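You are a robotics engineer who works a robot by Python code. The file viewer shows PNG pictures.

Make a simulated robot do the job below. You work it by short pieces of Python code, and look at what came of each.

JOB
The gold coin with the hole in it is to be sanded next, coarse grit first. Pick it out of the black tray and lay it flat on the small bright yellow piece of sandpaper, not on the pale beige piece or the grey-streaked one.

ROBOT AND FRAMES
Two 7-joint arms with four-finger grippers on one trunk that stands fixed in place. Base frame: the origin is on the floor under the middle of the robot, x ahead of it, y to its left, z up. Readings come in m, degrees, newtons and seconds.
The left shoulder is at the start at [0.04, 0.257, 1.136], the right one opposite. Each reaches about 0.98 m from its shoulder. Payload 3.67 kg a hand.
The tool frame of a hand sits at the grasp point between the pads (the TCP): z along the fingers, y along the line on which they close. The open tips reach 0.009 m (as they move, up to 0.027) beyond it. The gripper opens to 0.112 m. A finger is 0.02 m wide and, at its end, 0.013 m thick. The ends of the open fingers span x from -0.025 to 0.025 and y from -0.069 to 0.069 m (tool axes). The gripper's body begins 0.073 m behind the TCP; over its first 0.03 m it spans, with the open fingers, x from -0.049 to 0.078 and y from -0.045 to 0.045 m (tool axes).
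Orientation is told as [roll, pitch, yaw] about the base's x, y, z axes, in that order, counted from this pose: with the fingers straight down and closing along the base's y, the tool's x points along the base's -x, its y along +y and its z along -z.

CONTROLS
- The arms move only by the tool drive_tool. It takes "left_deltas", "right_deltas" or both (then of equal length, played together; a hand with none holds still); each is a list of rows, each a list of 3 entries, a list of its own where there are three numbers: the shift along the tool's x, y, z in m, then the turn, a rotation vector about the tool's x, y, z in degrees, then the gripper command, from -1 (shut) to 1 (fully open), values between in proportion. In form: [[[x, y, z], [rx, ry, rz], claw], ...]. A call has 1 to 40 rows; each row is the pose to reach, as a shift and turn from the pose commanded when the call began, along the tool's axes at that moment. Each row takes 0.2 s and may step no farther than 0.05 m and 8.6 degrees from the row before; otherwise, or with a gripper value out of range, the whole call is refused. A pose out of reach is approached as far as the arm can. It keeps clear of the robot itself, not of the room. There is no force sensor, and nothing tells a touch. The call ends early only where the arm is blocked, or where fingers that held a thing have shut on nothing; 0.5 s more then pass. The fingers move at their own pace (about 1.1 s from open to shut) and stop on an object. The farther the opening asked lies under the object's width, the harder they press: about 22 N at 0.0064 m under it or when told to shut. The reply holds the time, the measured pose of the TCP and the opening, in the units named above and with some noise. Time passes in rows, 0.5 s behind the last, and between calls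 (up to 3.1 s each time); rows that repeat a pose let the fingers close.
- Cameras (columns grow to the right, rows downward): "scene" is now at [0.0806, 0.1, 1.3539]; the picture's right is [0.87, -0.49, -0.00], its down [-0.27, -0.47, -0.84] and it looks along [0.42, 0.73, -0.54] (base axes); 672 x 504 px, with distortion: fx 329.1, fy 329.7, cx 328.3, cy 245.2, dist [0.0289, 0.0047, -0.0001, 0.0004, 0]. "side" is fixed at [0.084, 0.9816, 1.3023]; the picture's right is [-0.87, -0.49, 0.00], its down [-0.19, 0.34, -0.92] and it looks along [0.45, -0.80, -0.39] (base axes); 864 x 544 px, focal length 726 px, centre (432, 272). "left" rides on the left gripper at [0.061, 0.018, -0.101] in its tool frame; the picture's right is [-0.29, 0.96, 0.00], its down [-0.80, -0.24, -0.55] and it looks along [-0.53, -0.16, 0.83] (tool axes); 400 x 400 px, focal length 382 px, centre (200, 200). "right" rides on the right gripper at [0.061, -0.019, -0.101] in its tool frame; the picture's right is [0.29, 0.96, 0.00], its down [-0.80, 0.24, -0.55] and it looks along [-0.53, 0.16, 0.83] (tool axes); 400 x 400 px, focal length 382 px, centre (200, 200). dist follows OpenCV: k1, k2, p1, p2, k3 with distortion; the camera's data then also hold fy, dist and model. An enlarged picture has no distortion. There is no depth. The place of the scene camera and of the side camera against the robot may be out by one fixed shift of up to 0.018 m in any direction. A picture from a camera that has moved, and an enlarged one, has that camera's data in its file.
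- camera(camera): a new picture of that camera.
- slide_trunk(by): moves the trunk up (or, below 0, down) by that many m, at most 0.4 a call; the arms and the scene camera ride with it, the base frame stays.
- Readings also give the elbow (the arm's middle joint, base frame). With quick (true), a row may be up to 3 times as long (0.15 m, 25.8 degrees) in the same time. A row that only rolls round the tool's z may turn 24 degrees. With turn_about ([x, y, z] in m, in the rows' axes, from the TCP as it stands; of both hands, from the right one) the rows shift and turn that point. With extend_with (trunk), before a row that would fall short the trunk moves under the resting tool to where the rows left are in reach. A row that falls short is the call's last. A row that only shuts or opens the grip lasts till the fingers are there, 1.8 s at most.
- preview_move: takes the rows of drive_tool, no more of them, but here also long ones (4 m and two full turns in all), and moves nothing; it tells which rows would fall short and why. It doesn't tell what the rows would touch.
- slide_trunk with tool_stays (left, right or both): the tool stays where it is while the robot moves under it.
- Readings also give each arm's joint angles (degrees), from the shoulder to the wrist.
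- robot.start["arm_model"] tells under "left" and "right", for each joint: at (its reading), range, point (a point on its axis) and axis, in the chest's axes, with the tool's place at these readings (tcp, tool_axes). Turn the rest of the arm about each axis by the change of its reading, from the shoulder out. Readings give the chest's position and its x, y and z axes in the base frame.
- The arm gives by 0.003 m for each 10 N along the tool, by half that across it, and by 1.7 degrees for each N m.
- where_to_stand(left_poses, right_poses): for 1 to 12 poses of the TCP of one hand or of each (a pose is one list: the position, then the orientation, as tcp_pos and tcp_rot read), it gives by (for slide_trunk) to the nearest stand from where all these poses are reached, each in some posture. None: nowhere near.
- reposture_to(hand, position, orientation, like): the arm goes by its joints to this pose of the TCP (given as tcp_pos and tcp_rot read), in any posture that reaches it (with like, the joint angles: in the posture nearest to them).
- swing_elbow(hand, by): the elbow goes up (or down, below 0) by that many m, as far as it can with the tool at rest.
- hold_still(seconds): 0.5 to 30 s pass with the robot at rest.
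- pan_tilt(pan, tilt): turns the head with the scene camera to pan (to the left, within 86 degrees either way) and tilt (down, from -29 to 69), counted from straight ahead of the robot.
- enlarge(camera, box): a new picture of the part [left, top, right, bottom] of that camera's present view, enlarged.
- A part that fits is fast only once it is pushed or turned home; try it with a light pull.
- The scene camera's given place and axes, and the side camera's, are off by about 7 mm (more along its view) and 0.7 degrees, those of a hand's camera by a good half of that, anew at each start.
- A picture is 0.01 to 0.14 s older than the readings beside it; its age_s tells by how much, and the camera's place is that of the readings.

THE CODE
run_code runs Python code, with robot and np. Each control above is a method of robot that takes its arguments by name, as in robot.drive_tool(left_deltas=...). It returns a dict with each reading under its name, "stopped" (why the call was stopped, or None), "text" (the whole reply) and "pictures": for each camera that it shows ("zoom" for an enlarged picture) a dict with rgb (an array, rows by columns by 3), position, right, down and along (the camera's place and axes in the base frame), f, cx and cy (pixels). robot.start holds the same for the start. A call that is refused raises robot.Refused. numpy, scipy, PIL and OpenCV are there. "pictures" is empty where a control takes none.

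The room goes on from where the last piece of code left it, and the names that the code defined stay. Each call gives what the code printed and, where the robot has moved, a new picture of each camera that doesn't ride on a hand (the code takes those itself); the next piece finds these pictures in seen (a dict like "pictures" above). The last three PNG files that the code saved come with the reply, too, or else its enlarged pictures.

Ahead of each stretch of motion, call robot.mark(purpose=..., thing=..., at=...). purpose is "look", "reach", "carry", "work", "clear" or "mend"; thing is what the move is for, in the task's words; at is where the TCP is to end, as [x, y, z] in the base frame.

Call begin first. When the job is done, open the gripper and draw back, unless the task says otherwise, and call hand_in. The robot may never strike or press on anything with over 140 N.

Request:
begin()

```text
The code runs in /workdir/runs/start0.
time_s: 0.0
left_tcp_pos: [0.4419, 0.555, 1.1541]
left_tcp_rot: [0.0, 0.0, 0.1]
left_finger_gap: 0.112
left_joint angles: [5.5, 106.5, 15.0, 96.0, 109.3, -107.8, 10.5]
left_elbow: [0.0594, 0.5902, 1.2462]
right_tcp_pos: [0.5055, 0.0441, 1.1967]
right_tcp_rot: [-0.2, 0.1, 0.0]
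right_finger_gap: 0.1118
right_joint angles: [106.0, 11.3, -69.6, 80.0, -77.4, 115.2, -105.7]
right_elbow: [0.3728, -0.2965, 1.2433]
trunk travel left (down, up): [-0.256, 0.258]
chest position: [0.0057, 0.0033, 1.1354]
chest axes: [[1.0, 0.0004, -0.004], [-0.0004, 1.0, -0.0024], [0.004, 0.0024, 1.0]]
head pan, tilt: [60.3, 32.4]
at 0 s; pictures: scene, side
```

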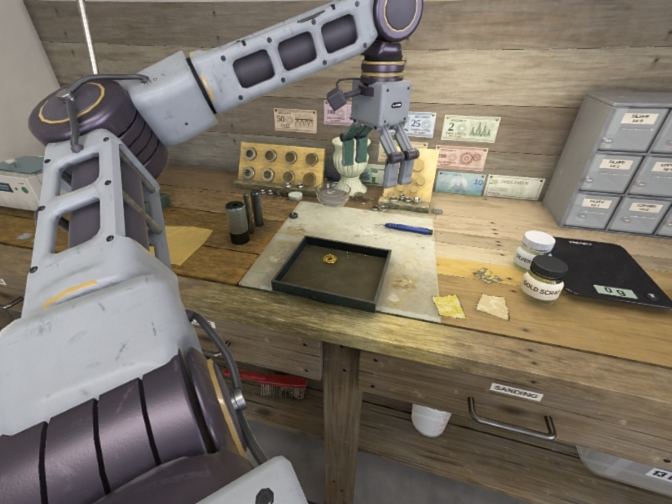

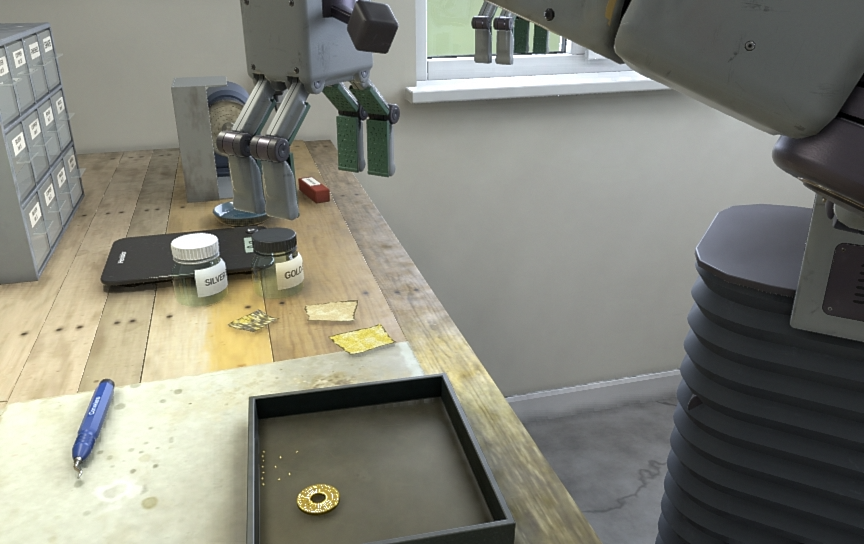

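```python
import json
s=robot.start
print(s.keys())
for k,p in s['pictures'].items():
    print(k,{a:(b if a!='rgb' else b.shape) for a,b in p.items()})
print(s['arm_model'])
from PIL import Image
z1=robot.enlarge(camera='scene',box=[260,220,400,325])
z2=robot.enlarge(camera='side',box=[270,460,370,535])
z3=robot.enlarge(camera='scene',box=[420,255,520,330])
for i,z in enumerate([z1,z2,z3]):
    p=z['pictures']['zoom']
    print({a:(b if a!='rgb' else b.shape) for a,b in p.items()})
    Image.fromarray(p['rgb']).save(f'z{i}.png')
```

```text
dict_keys(['stopped', 'text', 'time_s', 'left_tcp_pos', 'left_tcp_rot', 'left_finger_gap', 'left_joint angles', 'left_elbow', 'right_tcp_pos', 'right_tcp_rot', 'right_finger_gap', 'right_joint angles', 'right_elbow', 'trunk travel left (down, up)', 'chest position', 'chest axes', 'head pan, tilt', 'pictures', 'arm_model'])
scene {'position': array([0.0806, 0.1   , 1.3539]), 'right': array([ 0.8689, -0.4949, -0.0023]), 'down': array([-0.2688, -0.4681, -0.8418]), 'along': array([ 0.4155,  0.7321, -0.5398]), 'f': 329.1, 'cx': 328.3, 'cy': 245.2, 'fy': 329.7, 'dist': array([ 0.0289,  0.0047, -0.0001,  0.0004,  0.    ]), 'model': 'radial', 'age_s': 0.025, 'rgb': (504, 672, 3)}
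right {'position': array([0.4462, 0.0248, 1.2972]), 'right': array([-2.883e-01,  9.575e-01,  2.000e-04]), 'down': array([0.7979, 0.2402, 0.5529]), 'along': array([ 0.5294,  0.1595, -0.8333]), 'f': 382.1, 'cx': 200.0, 'cy': 200.0, 'age_s': 0.024, 'rgb': (400, 400, 3)}
left {'position': array([0.38  , 0.5736, 1.2544]), 'right': array([ 0.2881,  0.9576, -0.0021]), 'down': array([ 0.7984, -0.239 ,  0.5526]), 'along': array([ 0.5287, -0.1609, -0.8334]), 'f': 382.1, 'cx': 200.0, 'cy': 200.0, 'age_s': 0.045, 'rgb': (400, 400, 3)}
side {'position': array([0.084 , 0.9816, 1.3023]), 'right': array([-0.8724, -0.4888,  0.    ]), 'down': array([-0.191 ,  0.3408, -0.9205]), 'along': array([ 0.45  , -0.8031, -0.3906]), 'f': 725.6, 'cx': 432.0, 'cy': 272.0, 'age_s': 0.041, 'rgb': (544, 864, 3)}
{'left': {'at': [5.47, 106.53, 15.03, 95.99, 109.34, -107.79, 10.46], 'range': [[-66.0, 170.0], [-23.0, 147.0], [-147.0, 147.0], [2.0, 144.0], [-164.0, 164.0], [-115.0, 115.0], [-172.0, 172.0]], 'point': [[0.0354, 0.1784, 0.0015], [0.0354, 0.2539, 0.0017], [0.0325, 0.3549, 0.0318], [0.0558, 0.5882, 0.1131], [0.1775, 0.5964, 0.1632], [0.4312, 0.5491, 0.2479], [0.4316, 0.5493, 0.1929]], 'axis': [[0.0, -1.0, -0.0024], [0.9951, -0.0002, 0.0993], [0.0283, -0.958, -0.2854], [0.3501, 0.2769, -0.8949], [-0.9341, 0.1742, -0.3115], [-0.1817, -0.9833, -0.0053], [-0.0071, -0.004, 1.0]], 'slides': [False, False, False, False, False, False, False], 'tcp': [0.4328, 0.55, 0.0264], 'tool_axes': [[-1.0, 0.0002, -0.0071], [0.0002, 1.0, 0.004], [0.0071, 0.004, -1.0]]}, 'right': {'at': [106.05, 11.35, -69.56, 79.98, -77.41, 115.21, -105.7], 'range': [[-66.0, 170.0], [-23.0, 147.0], [-147.0, 147.0], [2.0, 144.0], [-164.0, 164.0], [-115.0, 115.0], [-172.0, 172.0]], 'point': [[0.0354, -0.1838, 0.0006], [0.0354, -0.2592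, 0.0005], [0.1347, -0.28, 0.0294], [0.3688, -0.2989, 0.1095], [0.4292, -0.1992, 0.1711], [0.4949, 0.037, 0.2882], [0.4953, 0.0372, 0.2332]], 'axis': [[0.0, -1.0, -0.0024], [0.2803, 0.0023, -0.9599], [0.9412, -0.1974, 0.2743], [-0.3286, -0.3445, 0.8794], [0.2417, 0.8694, 0.4309], [-0.9627, 0.2705, -0.0058], [0.0071, 0.0037, -1.0]], 'slides': [False, False, False, False, False, False, False], 'tcp': [0.4964, 0.0378, 0.0667], 'tool_axes': [[-1.0, -0.0002, -0.0071], [-0.0002, 1.0, 0.0037], [0.0071, 0.0037, -1.0]]}}
{'position': array([0.0806, 0.1   , 1.3539]), 'right': array([ 0.8689, -0.4949, -0.0023]), 'down': array([-0.2688, -0.4681, -0.8418]), 'along': array([ 0.4155,  0.7321, -0.5398]), 'f': 1582.7, 'cx': 327.9, 'cy': 122.0, 'age_s': 0.025, 'rgb': (506, 672, 3)}
{'position': array([0.084 , 0.9816, 1.3023]), 'right': array([-0.8724, -0.4888,  0.    ]), 'down': array([-0.191 ,  0.3408, -0.9205]), 'along': array([ 0.45  , -0.8031, -0.3906]), 'f': 5262.9, 'cx': 1244.4, 'cy': -1363.6, 'age_s': 0.041, 'rgb': (544, 864, 3)}
{'position': array([0.0806, 0.1   , 1.3539]), 'right': array([ 0.8689, -0.4949, -0.0023]), 'down': array([-0.2688, -0.4681, -0.8418]), 'along': array([ 0.4155,  0.7321, -0.5398]), 'f': 2230.5, 'cx': -616.1, 'cy': -65.9, 'age_s': 0.025, 'rgb': (506, 672, 3)}
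at 0 s; pictures: z0.png, z1.png, z2.png
```

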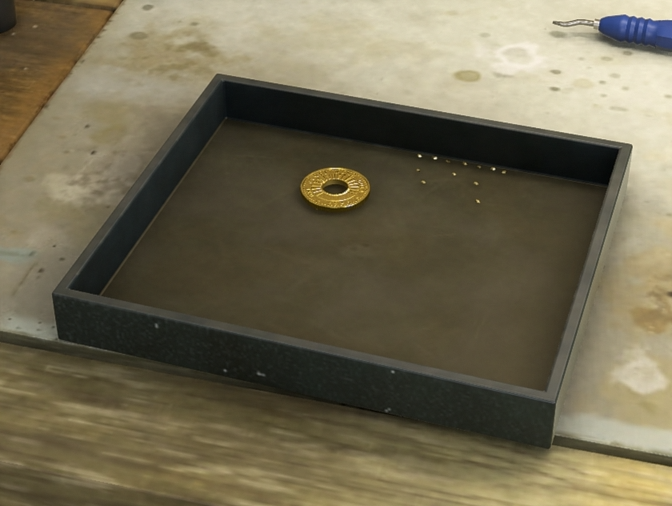

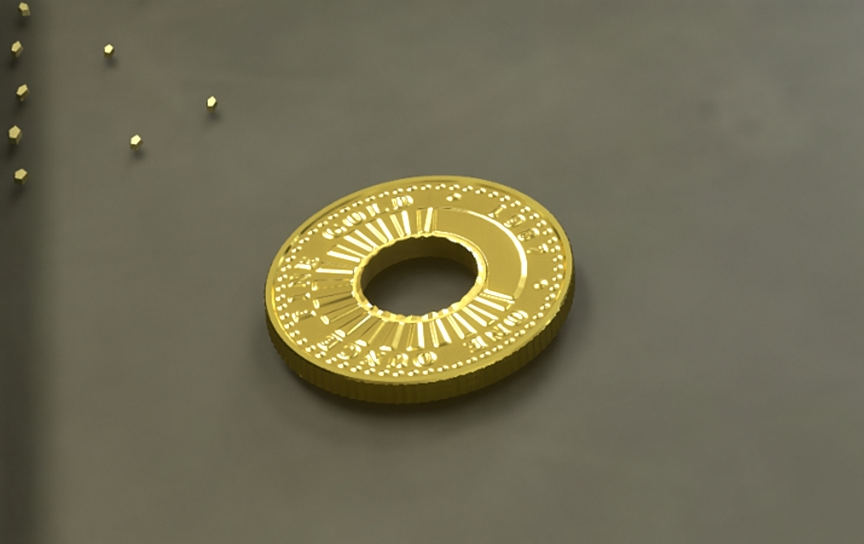

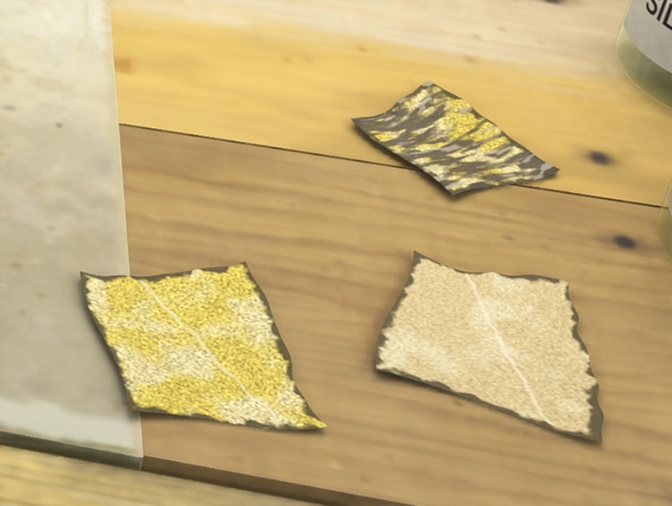

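```python
z4=robot.enlarge(camera='side',box=[290,285,420,367])
Image.fromarray(z4['pictures']['zoom']['rgb']).save('a0.png')
cl=robot.camera(camera='left'); cr=robot.camera(camera='right')
Image.fromarray(cl['pictures']['left']['rgb']).resize((800,800),Image.LANCZOS).save('a1.png')
Image.fromarray(cr['pictures']['right']['rgb']).resize((800,800),Image.LANCZOS).save('a2.png')
```

```text
at 0 s; pictures: a0.png, a1.png, a2.png
```

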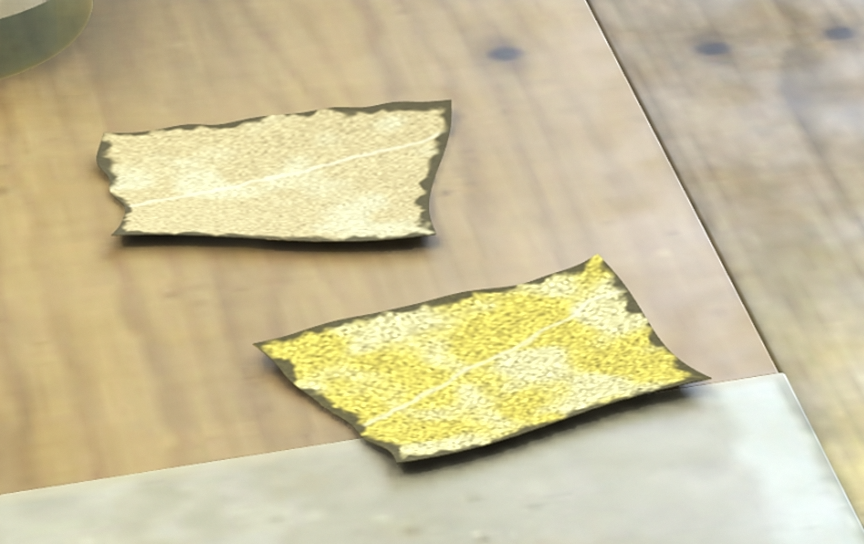

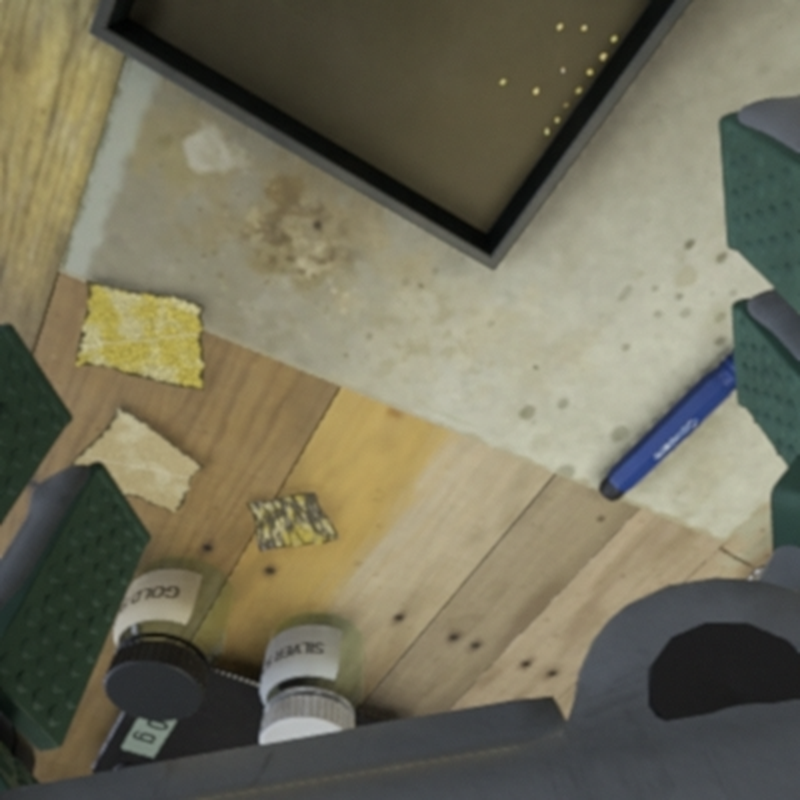

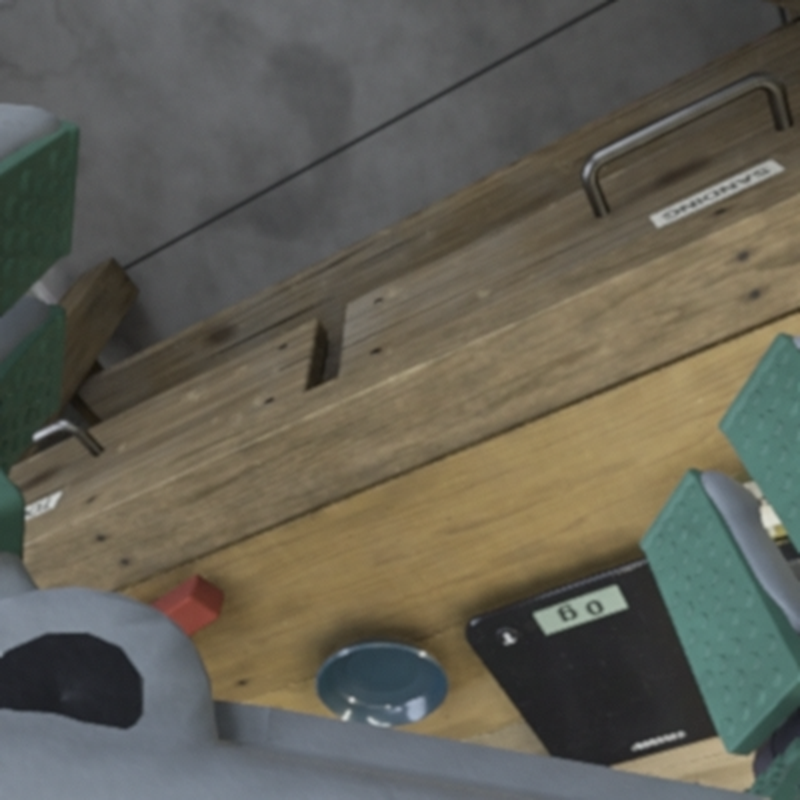

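```python
import cv2
from scipy.spatial.transform import Rotation as Rot
def ray(p,u,v):
    if 'dist' in p and p.get('dist') is not None:
        K=np.array([[p['f'],0,p['cx']],[0,p.get('fy',p['f']),p['cy']],[0,0,1.]])
        x,y=cv2.undistortPoints(np.array([[[u,v]]],float),K,np.array(p['dist']))[0,0]
    else:
        x=(u-p['cx'])/p['f']; y=(v-p['cy'])/p['f']
    d=np.array(p['along'])+x*np.array(p['right'])+y*np.array(p['down'])
    return np.array(p['position'],float),d/np.linalg.norm(d)
def tri(rs):
    A=np.zeros((3,3));b=np.zeros(3)
    for o,d in rs:
        M=np.eye(3)-np.outer(d,d);A+=M;b+=M@o
    X=np.linalg.solve(A,b)
    return X,[round(float(np.linalg.norm(np.cross(X-o,d))),4) for o,d in rs]
def onz(r,z):
    o,d=r; return o+d*(z-o[2])/d[2]
def proj(p,X):
    d=np.array(X)-p['position']; z=d@p['along']
    return np.array([p['cx']+p['f']*(d@p['right'])/z,p['cy']+p['f']*(d@p['down'])/z])
Z1=z1['pictures']['zoom'];Z2=z2['pictures']['zoom'];Z3=z3['pictures']['zoom'];Z4=z4['pictures']['zoom'];L0=cl['pictures']['left'];SD=s['pictures']['side'];SC=s['pictures']['scene']
np.set_printoptions(precision=4,suppress=True)
obs={
'coin':[(Z1,335.5,186),(Z2,419.5,279)],
'tray_fr':[(Z1,632,144),(SD,248.5,396.5),(L0,495/2,268/2)],
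'tray_nr':[(Z1,557,402),(SD,446,373.5),(L0,92/2,32/2)],
'tray_nl':[(Z1,52,293),(SD,515,522)],
'y_a':[(Z3,80,271),(Z4,398,462),(L0,201/2,306/2)],
'y_b':[(Z3,247,262),(Z4,253,344),(L0,203/2,388/2)],
'y_c':[(Z3,327,429),(Z4,599,255),(L0,77/2,364/2)],
'y_d':[(Z3,133,410),(Z4,711,378),(L0,89/2,282/2)],
'b_a':[(Z3,415,250),(Z4,112,236),(L0,203/2,465/2)],
'b_d':[(Z3,375,372),(Z4,437,235),(L0,120/2,407/2)],
'knot':[(Z3,624,242),(L0,207/2,548/2)],
'knot2':[(Z3,599,157),(L0,269/2,571/2)],
'matc':[(Z3,142,457),(Z4,786,374),(L0,61/2,271/2)],
'grain1':[(Z1,477.5,201),(Z2,108,49),(L0,503/2,82/2)],
}
for k,v in obs.items():
    rs=[ray(*a) for a in v]
    print(k,*tri(rs), [tri([rs[i],rs[j]])[0] for i in range(len(rs)) for j in range(i)] if len(rs)>2 else '')
```

```text
coin [0.3839 0.6321 0.9222] [0.0034, 0.0034] 
tray_fr [0.5153 0.5712 0.9403] [0.0016, 0.0079, 0.0084] [array([0.5095, 0.5695, 0.9405]), array([0.5214, 0.5751, 0.9381]), array([0.5177, 0.5695, 0.9377])]
tray_nr [0.379  0.4465 0.9369] [0.0024, 0.0095, 0.0093] [array([0.3724, 0.4449, 0.9401]), array([0.3848, 0.4502, 0.9348]), array([0.3813, 0.4403, 0.9296])]
tray_nl [0.2319 0.602  0.9409] [0.0025, 0.0025] 
y_a [0.504 0.43  0.917] [0.0018, 0.0085, 0.0088] [array([0.4974, 0.4288, 0.9183]), array([0.5098, 0.4327, 0.9156]), array([0.5087, 0.4239, 0.9102])]
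y_b [0.5487 0.4094 0.917 ] [0.0007, 0.0085, 0.0083] [array([0.5424, 0.4074, 0.9183]), array([0.5555, 0.4122, 0.9145]), array([0.5514, 0.4061, 0.9135])]
y_c [0.5171 0.3518 0.9151] [0.001, 0.0092, 0.0091] [array([0.5098, 0.3499, 0.9175]), array([0.5243, 0.3545, 0.9117]), array([0.5208, 0.3461, 0.9098])]
y_d [0.4763 0.3817 0.9159] [0.0017, 0.0102, 0.0102] [array([0.4684, 0.3799, 0.9185]), array([0.4835, 0.385 , 0.9129]), array([0.4808, 0.3742, 0.9083])]
b_a [0.5953 0.3882 0.9174] [0.0006, 0.0085, 0.0081] [array([0.5891, 0.3864, 0.9183]), array([0.6023, 0.3907, 0.9153]), array([0.5982, 0.3851, 0.914 ])]
b_d [0.5463 0.3603 0.9157] [0.001, 0.0096, 0.0099] [array([0.5385, 0.3581, 0.9179]), array([0.5545, 0.3633, 0.9117]), array([0.5494, 0.3565, 0.9123])]
knot [0.664  0.3641 0.9124] [0.003, 0.003] 
knot2 [0.6924 0.3935 0.9135] [0.0028, 0.0028] 
matc [0.4685 0.3699 0.9127] [0.0017, 0.0099, 0.01] [array([0.4607, 0.3682, 0.9156]), array([0.4755, 0.3731, 0.9095]), array([0.4729, 0.3619, 0.905 ])]
grain1 [0.4526 0.6013 0.907 ] [0.0053, 0.0039, 0.007] [array([0.4494, 0.6058, 0.908 ]), array([0.4506, 0.5976, 0.9151]), array([0.4586, 0.5959, 0.8963])]
at 0 s; pictures: none, as the robot has not moved
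```

```python
def hires(cam,box,k,tile):
    # mosaic of enlargements, as one pinhole picture with k times the focal length
    base=robot.camera(camera=cam); P=base['pictures'][cam]
    l,t,r,b=box; W=int((r-l)*k);H=int((b-t)*k)
    out=dict(position=P['position'],right=P['right'],down=P['down'],along=P['along'],f=P['f']*k,cx=(P['cx']-l)*k,cy=(P['cy']-t)*k)
    acc=np.zeros((H,W,3),np.float32);w=np.zeros((H,W),np.float32)
    poses=[];rd=[base]
    for y in range(t,b,tile[1]):
        for x in range(l,r,tile[0]):
            e=robot.enlarge(camera=cam,box=[x,y,x+tile[0],y+tile[1]]); z=e['pictures']['zoom']; rd.append(e)
            a=out['f']/z['f']
            M=np.array([[a,0,out['cx']-0.5-a*(z['cx']-0.5)],[0,a,out['cy']-0.5-a*(z['cy']-0.5)]])
            acc+=cv2.warpAffine(z['rgb'].astype(np.float32),M,(W,H));w+=cv2.warpAffine(np.ones(z['rgb'].shape[:2],np.float32),M,(W,H))
            poses.append(np.r_[z['position'],z['right'],z['down'],z['along']])
    out['rgb']=(acc/np.maximum(w,1e-3)[...,None]).clip(0,255).astype(np.uint8)
    poses=np.array(poses);m=poses.mean(0)
    out.update(position=m[:3],right=m[3:6],down=m[6:9],along=m[9:]); out['std']=poses.std(0)
    out['rd']=[{a:b for a,b in e.items() if a!='pictures'} for e in rd]
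    return out
HL0=hires('left',[0,0,400,400],4,(100,100))
print(HL0['std'],HL0['rd'][0],HL0['rd'][1])
Image.fromarray(HL0['rgb']).save('hl0.png')
g=robot.enlarge(camera='side',box=[170,60,430,225]);G0=g['pictures']['zoom']
Image.fromarray(G0['rgb']).save('g0.png')
g=robot.enlarge(camera='scene',box=[310,100,440,198]);GS0=g['pictures']['zoom']
Image.fromarray(GS0['rgb']).save('gs0.png')
```

```text
[0. 0. 0. 0. 0. 0. 0. 0. 0. 0. 0. 0.] {'stopped': None, 'text': 'taken', 'taken': ''} {'stopped': None, 'text': '4.00 times; it has an f, cx and cy of its own', '4.00 times; it has an f, cx and cy of its own': ''}
at 0 s; pictures: hl0.png, g0.png, gs0.png
```

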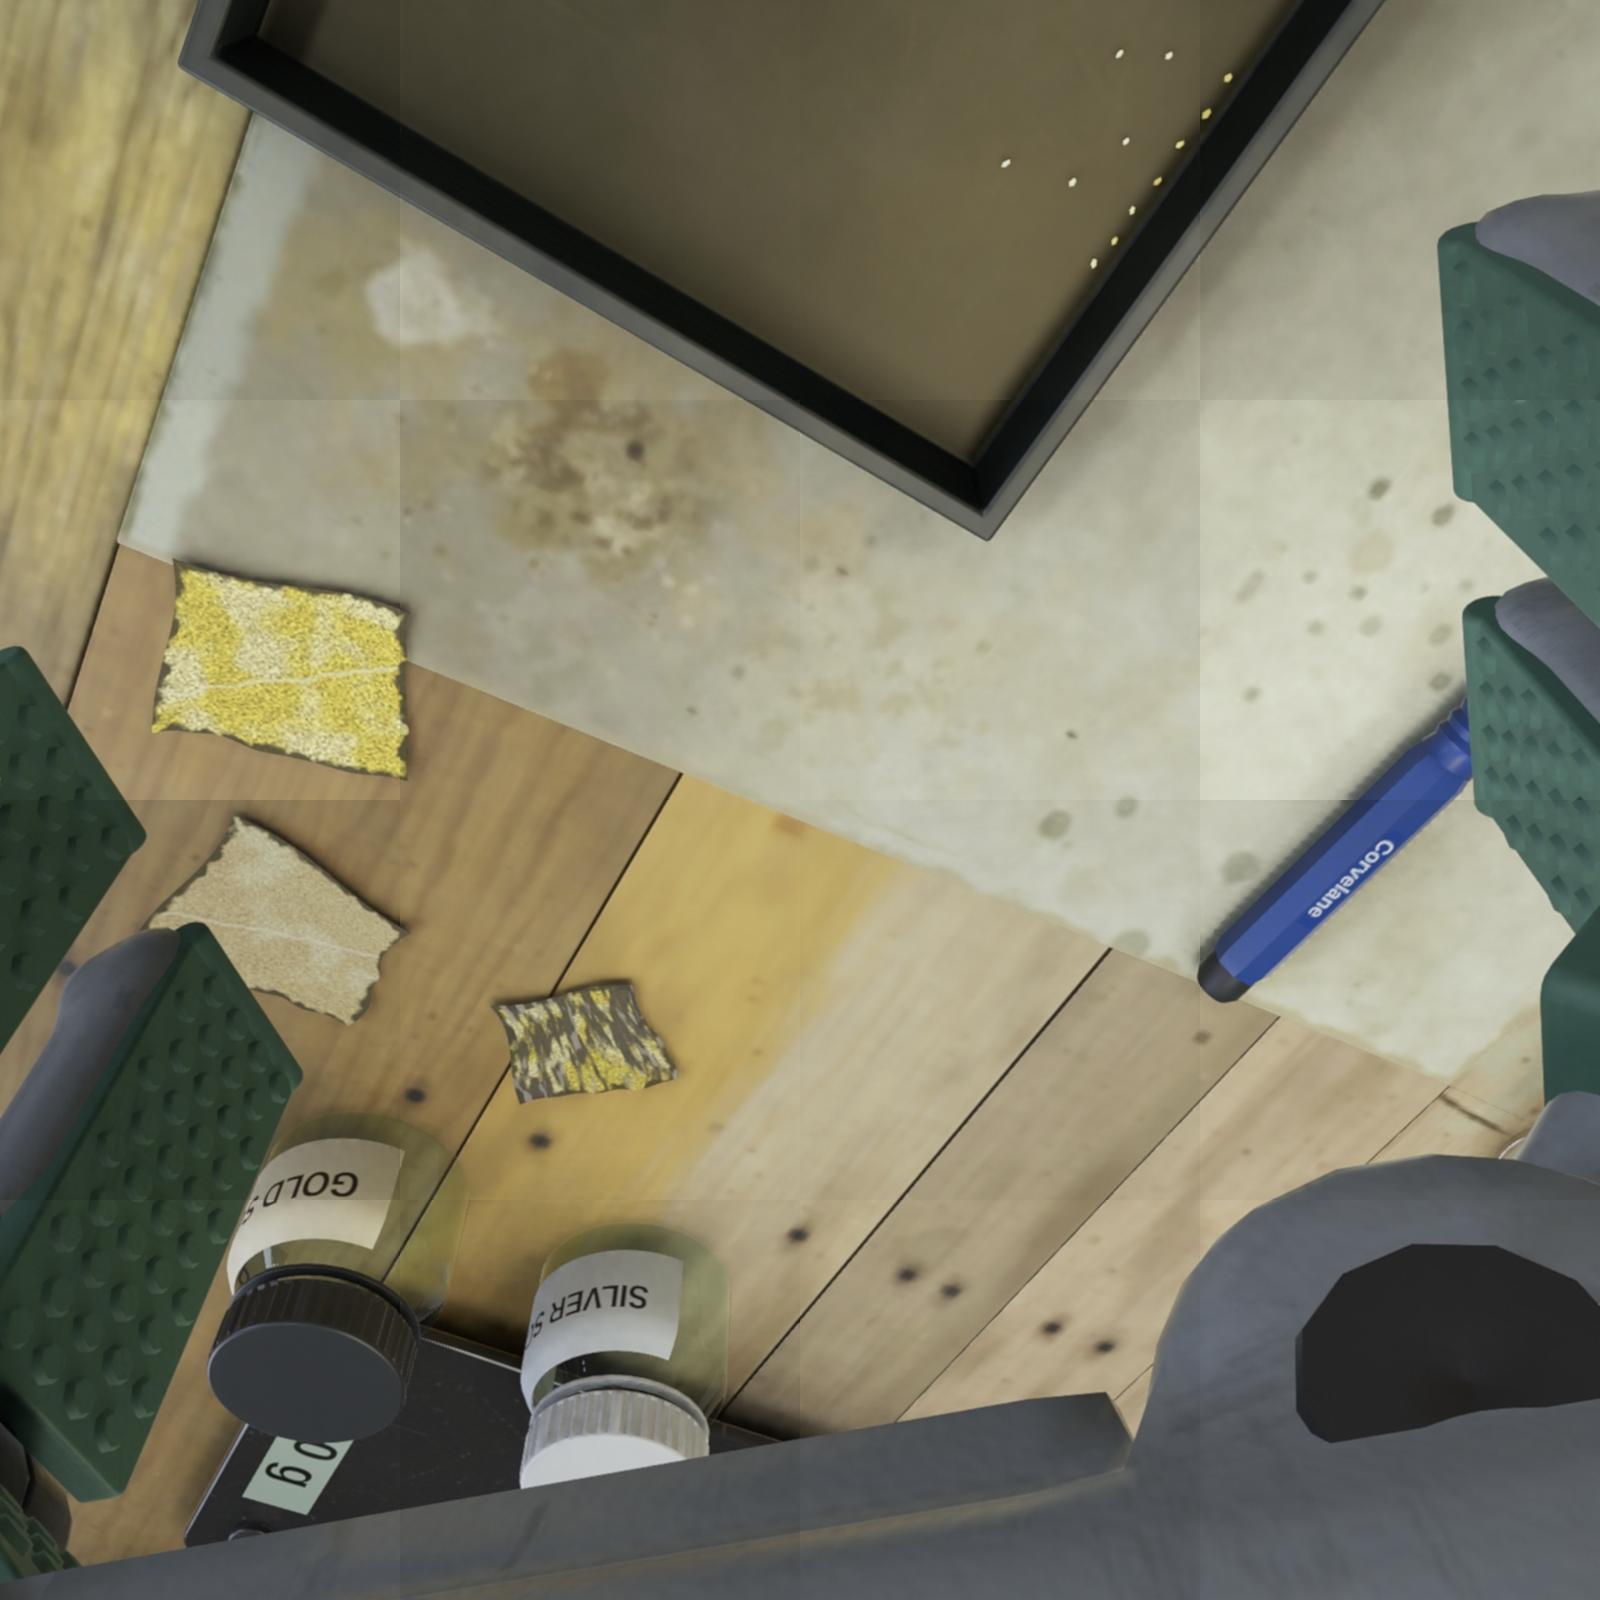

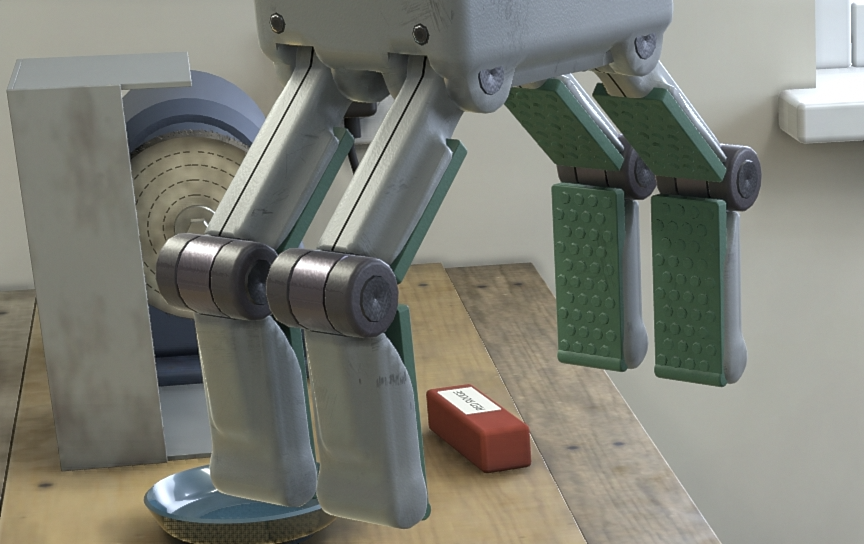

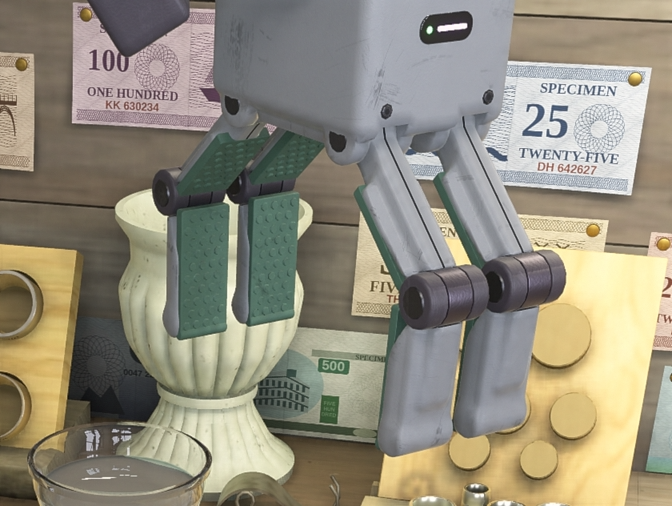

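```python
HS0=hires('side',[0,272,576,544],4,(144,68))
HC0=robot.enlarge(camera='scene',box=[250,200,530,410])['pictures']['zoom']
R0=np.diag([-1.,1,-1])
def Rm(rpy): return Rot.from_euler('xyz',rpy,degrees=True).as_matrix()@R0
def claw(g): return float(np.clip(2*g/0.112-1,-1,1))
cmd=dict(p=np.array(s['left_tcp_pos']),R=Rm([0,0,0.05]),g=1.0)
def rows_from(path):
    return [[(cmd['R'].T@(p-cmd['p'])).tolist(),Rot.from_matrix(cmd['R'].T@R).as_rotvec(degrees=True).tolist(),float(g)] for p,R,g in path]
def line(p,R,g,n,start=None):
    st=start or (cmd['p'],cmd['R'],cmd['g'])
    rv=Rot.from_matrix(st[1].T@R).as_rotvec();out=[]
    for i in range(1,n+1):
        t=i/n;a=t*t*(3-2*t)
        out.append((st[0]+a*(np.array(p)-st[0]),st[1]@Rot.from_rotvec(a*rv).as_matrix(),st[2]+t*(g-st[2])))
    return out
log=[]
def go(path):
    r=robot.drive_tool(left_deltas=rows_from(path))
    cmd.update(p=path[-1][0].copy(),R=path[-1][1].copy(),g=path[-1][2])
    log.append((dict(cmd),r)); print(r['text']); print('cmd',cmd['p'])
    return r
# coin size
for z in (0.918,0.922):
    pts=np.array([onz(ray(Z2,u,v),z) for u,v in [(266,295),(573,265),(440,176),(400,383),(300,228),(545,208),(300,352),(530,337)]])[:,:2]
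    A=np.c_[2*pts,np.ones(len(pts))];sol=np.linalg.lstsq(A,(pts**2).sum(1),rcond=None)[0]
    print(z,sol[:2],2*np.sqrt(sol[2]+sol[:2]@sol[:2]))
P1=line([0.386,0.632,1.02],Rm([0,0,42]),claw(0.05),8)
full=P1+[(np.array([0.386,0.632,0.94]),Rm([0,0,42]),0),(np.array([0.386,0.632,1.0]),Rm([0,0,42]),0),(np.array([0.515,0.393,1.0]),Rm([0,0,20]),0),(np.array([0.515,0.393,.94]),Rm([0,0,20]),0)]
print(robot.preview_move(left_deltas=rows_from(full))['text'])
```

```text
0.918 [0.383  0.6296] 0.032639577086929196
0.922 [0.3799 0.6333] 0.03229984690648374
every row is in reach
at 0 s; pictures: scene, side, 042_zoom.png, 043_zoom.png, 044_zoom.png
```

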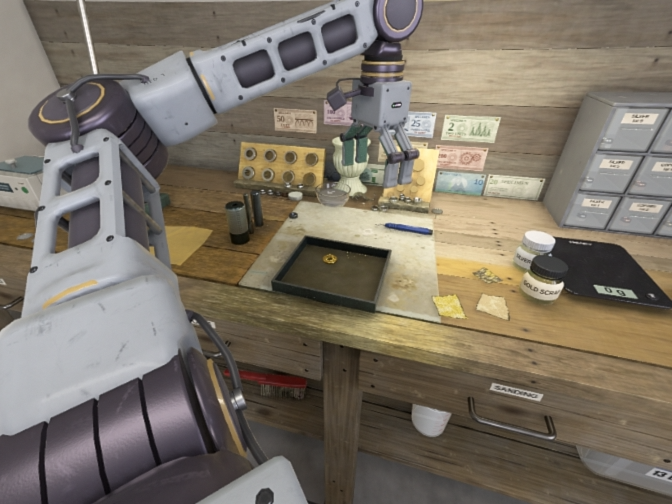

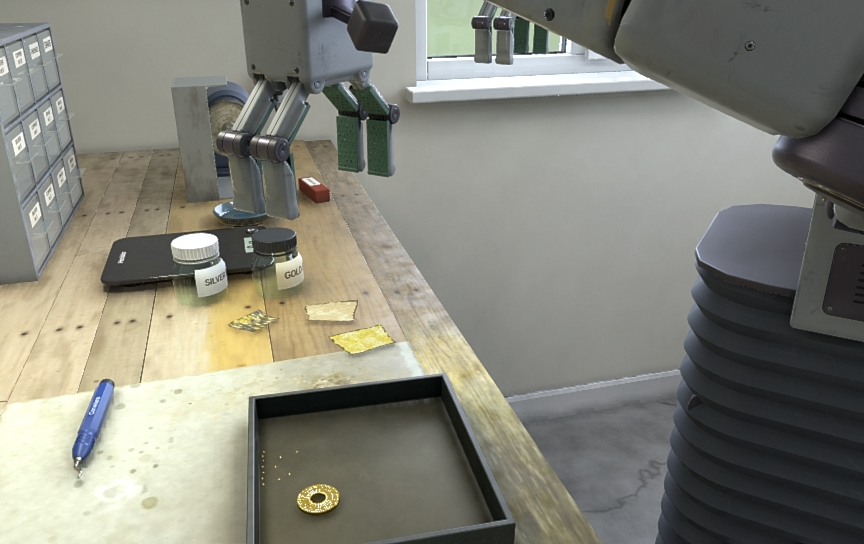

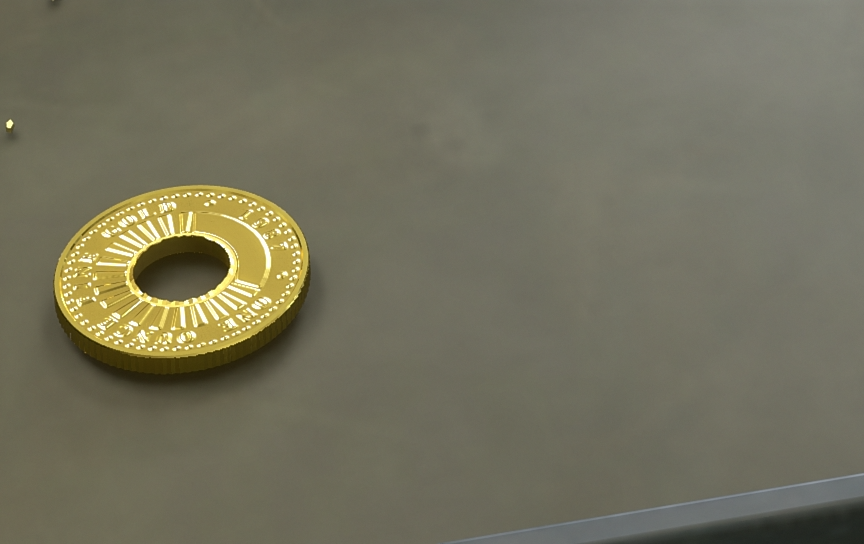

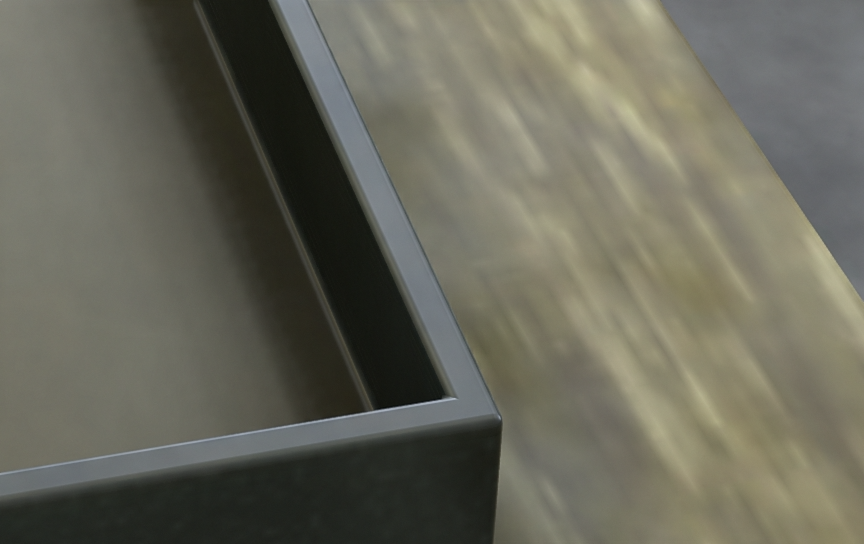

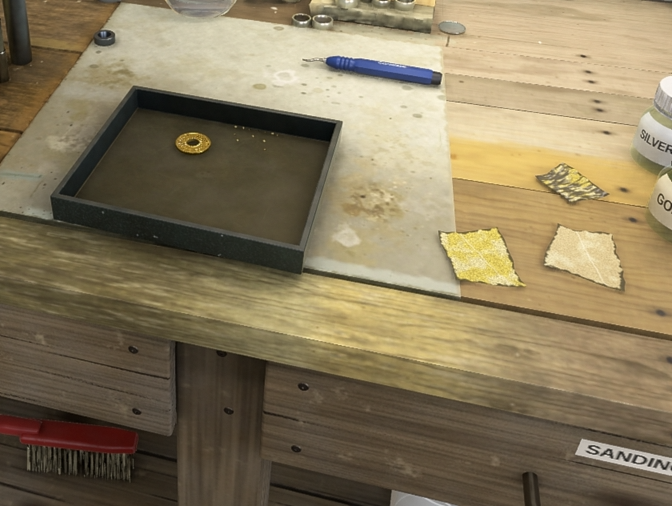

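```python
robot.mark(purpose='reach',thing='gold coin with the hole',at=[0.388,0.632,1.01])
r1=go(line([0.388,0.632,1.01],Rm([0,0,42]),claw(0.046),8))
HL1=hires('left',[0,0,400,400],4,(100,100))
Image.fromarray(HL1['rgb']).save('hl1.png')
print({a:b for a,b in HL1.items() if a not in('rgb','rd')})
G1=robot.enlarge(camera='side',box=[190,300,450,530])['pictures']['zoom'];Image.fromarray(G1['rgb']).save('g1.png')
GS1=robot.enlarge(camera='scene',box=[260,165,410,278])['pictures']['zoom'];Image.fromarray(GS1['rgb']).save('gs1.png')
```

```text
time_s: 2.7
left_tcp_pos: [0.3871, 0.6295, 1.0124]
left_tcp_rot: [0.1, 0.2, 42.1]
left_finger_gap: 0.0463
left_joint angles: [34.6, 115.5, -37.5, 103.9, 110.2, -85.0, 39.9]
left_elbow: [-0.0144, 0.5836, 1.2621]
right_tcp_pos: [0.5061, 0.0434, 1.196]
right_tcp_rot: [-0.2, 0.1, 0.0]
right_finger_gap: 0.1118
right_joint angles: [106.0, 11.4, -69.6, 79.9, -77.4, 115.3, -105.8]
right_elbow: [0.3728, -0.2965, 1.2433]
left joints allow a turn about the tool's z of: [210.0, -150.0]
trunk travel left (down, up): [-0.256, 0.258]
chest position: [0.0052, 0.0034, 1.1357]
chest axes: [[1.0, 0.0, -0.0036], [0.0, 1.0, -0.0025], [0.0036, 0.0025, 1.0]]
head pan, tilt: [60.3, 32.4]
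cmd [0.388 0.632 1.01 ]
{'position': array([0.3295, 0.6034, 1.1143]), 'right': array([-0.4289,  0.9034, -0.0008]), 'down': array([0.7533, 0.3582, 0.5515]), 'along': array([ 0.4985,  0.236 , -0.8341]), 'f': 1528.4, 'cx': 800.0, 'cy': 800.0, 'std': array([0., 0., 0., 0., 0., 0., 0., 0., 0., 0., 0., 0.])}
at 3 s; pictures: scene, side, hl1.png, g1.png, gs1.png
```

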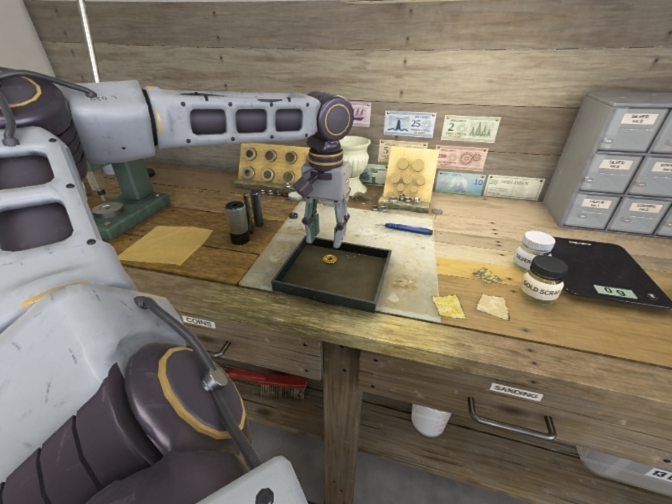

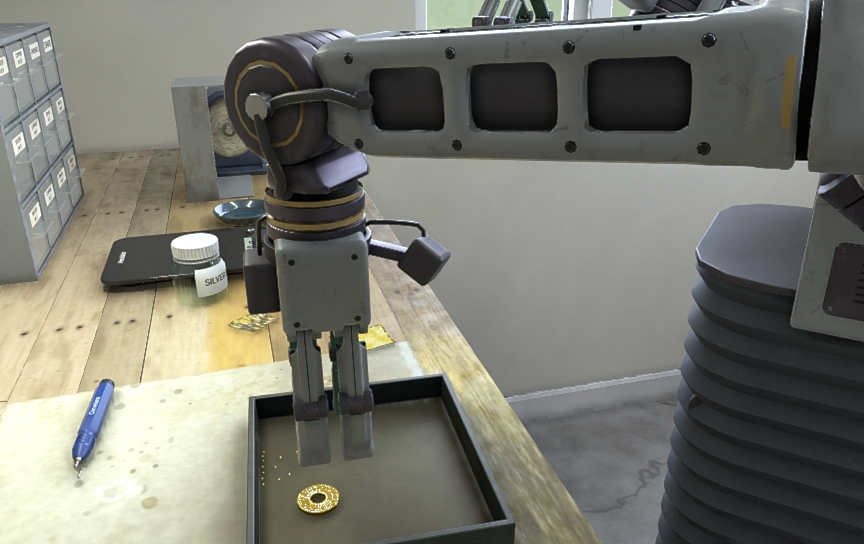

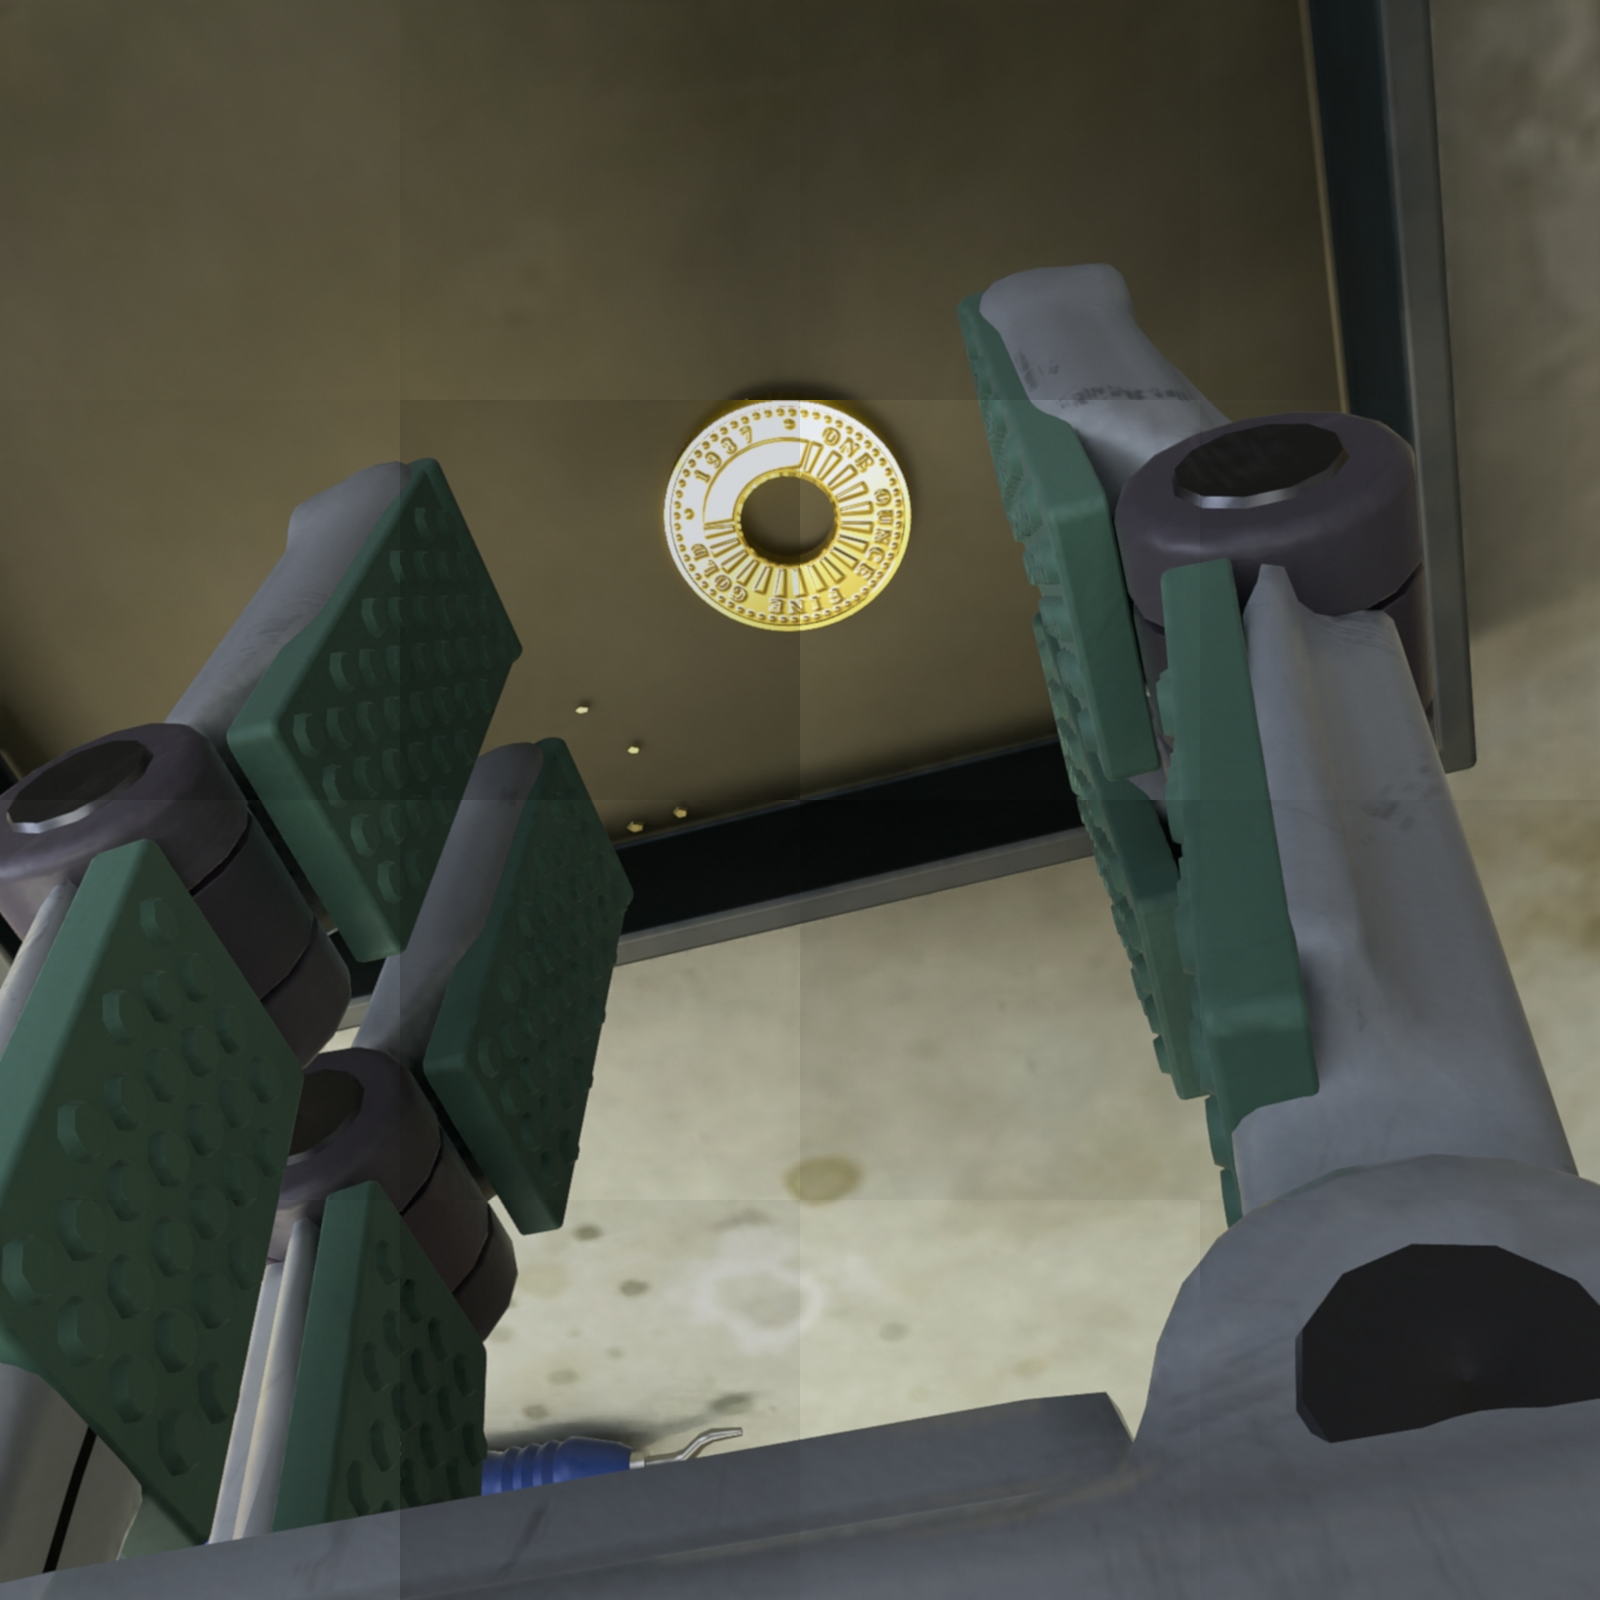

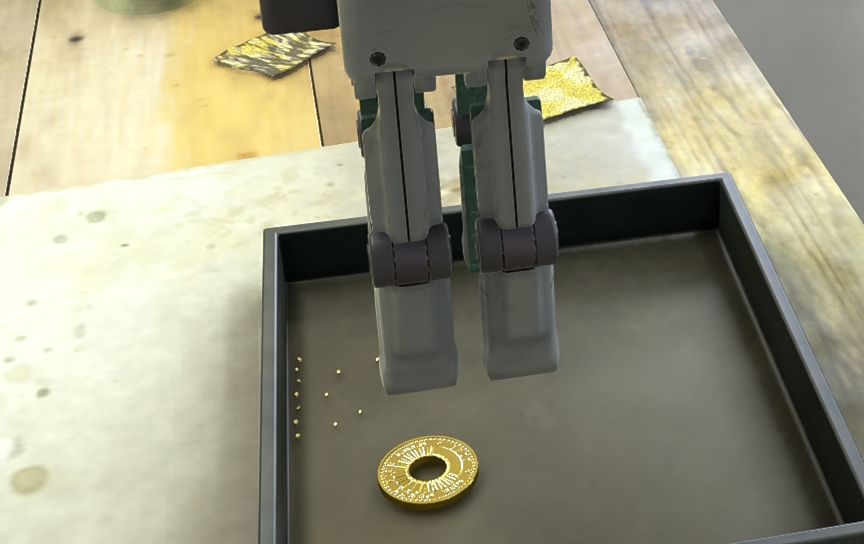

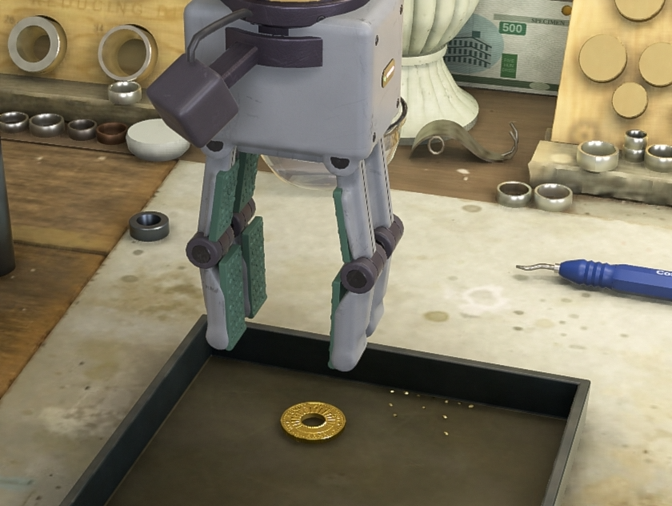

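```python
GS1b=robot.enlarge(camera='scene',box=[275,195,387,279])['pictures']['zoom']
def show(p,name,box=None,k=2):
    im=Image.fromarray(p['rgb'])
    if box: im=im.crop(box)
    im.resize((int(im.width*k),int(im.height*k)),Image.BICUBIC).save(name)
show(GS1b,'b0.png')
show(HS0,'b1.png',box=(0,0,1800,1088),k=1)
show(GS0,'b2.png',box=(140,180,580,480),k=3)
print({a:b for a,b in GS1b.items() if a!='rgb'})
for H,r in ((HL0,s),(HL1,r1)):
    R=Rm(r['left_tcp_rot']);print(R.T@(H['position']-r['left_tcp_pos']),R.T@H['right'],R.T@H['down'],R.T@H['along'])
```

```text
{'position': array([0.0802, 0.1002, 1.3541]), 'right': array([ 0.8688, -0.4952, -0.0019]), 'down': array([-0.2687, -0.4681, -0.8419]), 'along': array([ 0.416 ,  0.7319, -0.5397]), 'f': 1976.3, 'cx': 319.7, 'cy': 301.7, 'age_s': 0.041}
[ 0.0619  0.0187 -0.1003] [-0.2898  0.9571  0.0021] [-0.798  -0.2404 -0.5526] [-0.5284 -0.1618  0.8334]
[ 0.0606  0.0194 -0.1017] [-0.2874  0.9578  0.0015] [-0.7971 -0.2383 -0.5547] [-0.531  -0.1606  0.832 ]
at 3 s; pictures: b0.png, b1.png, b2.png
```

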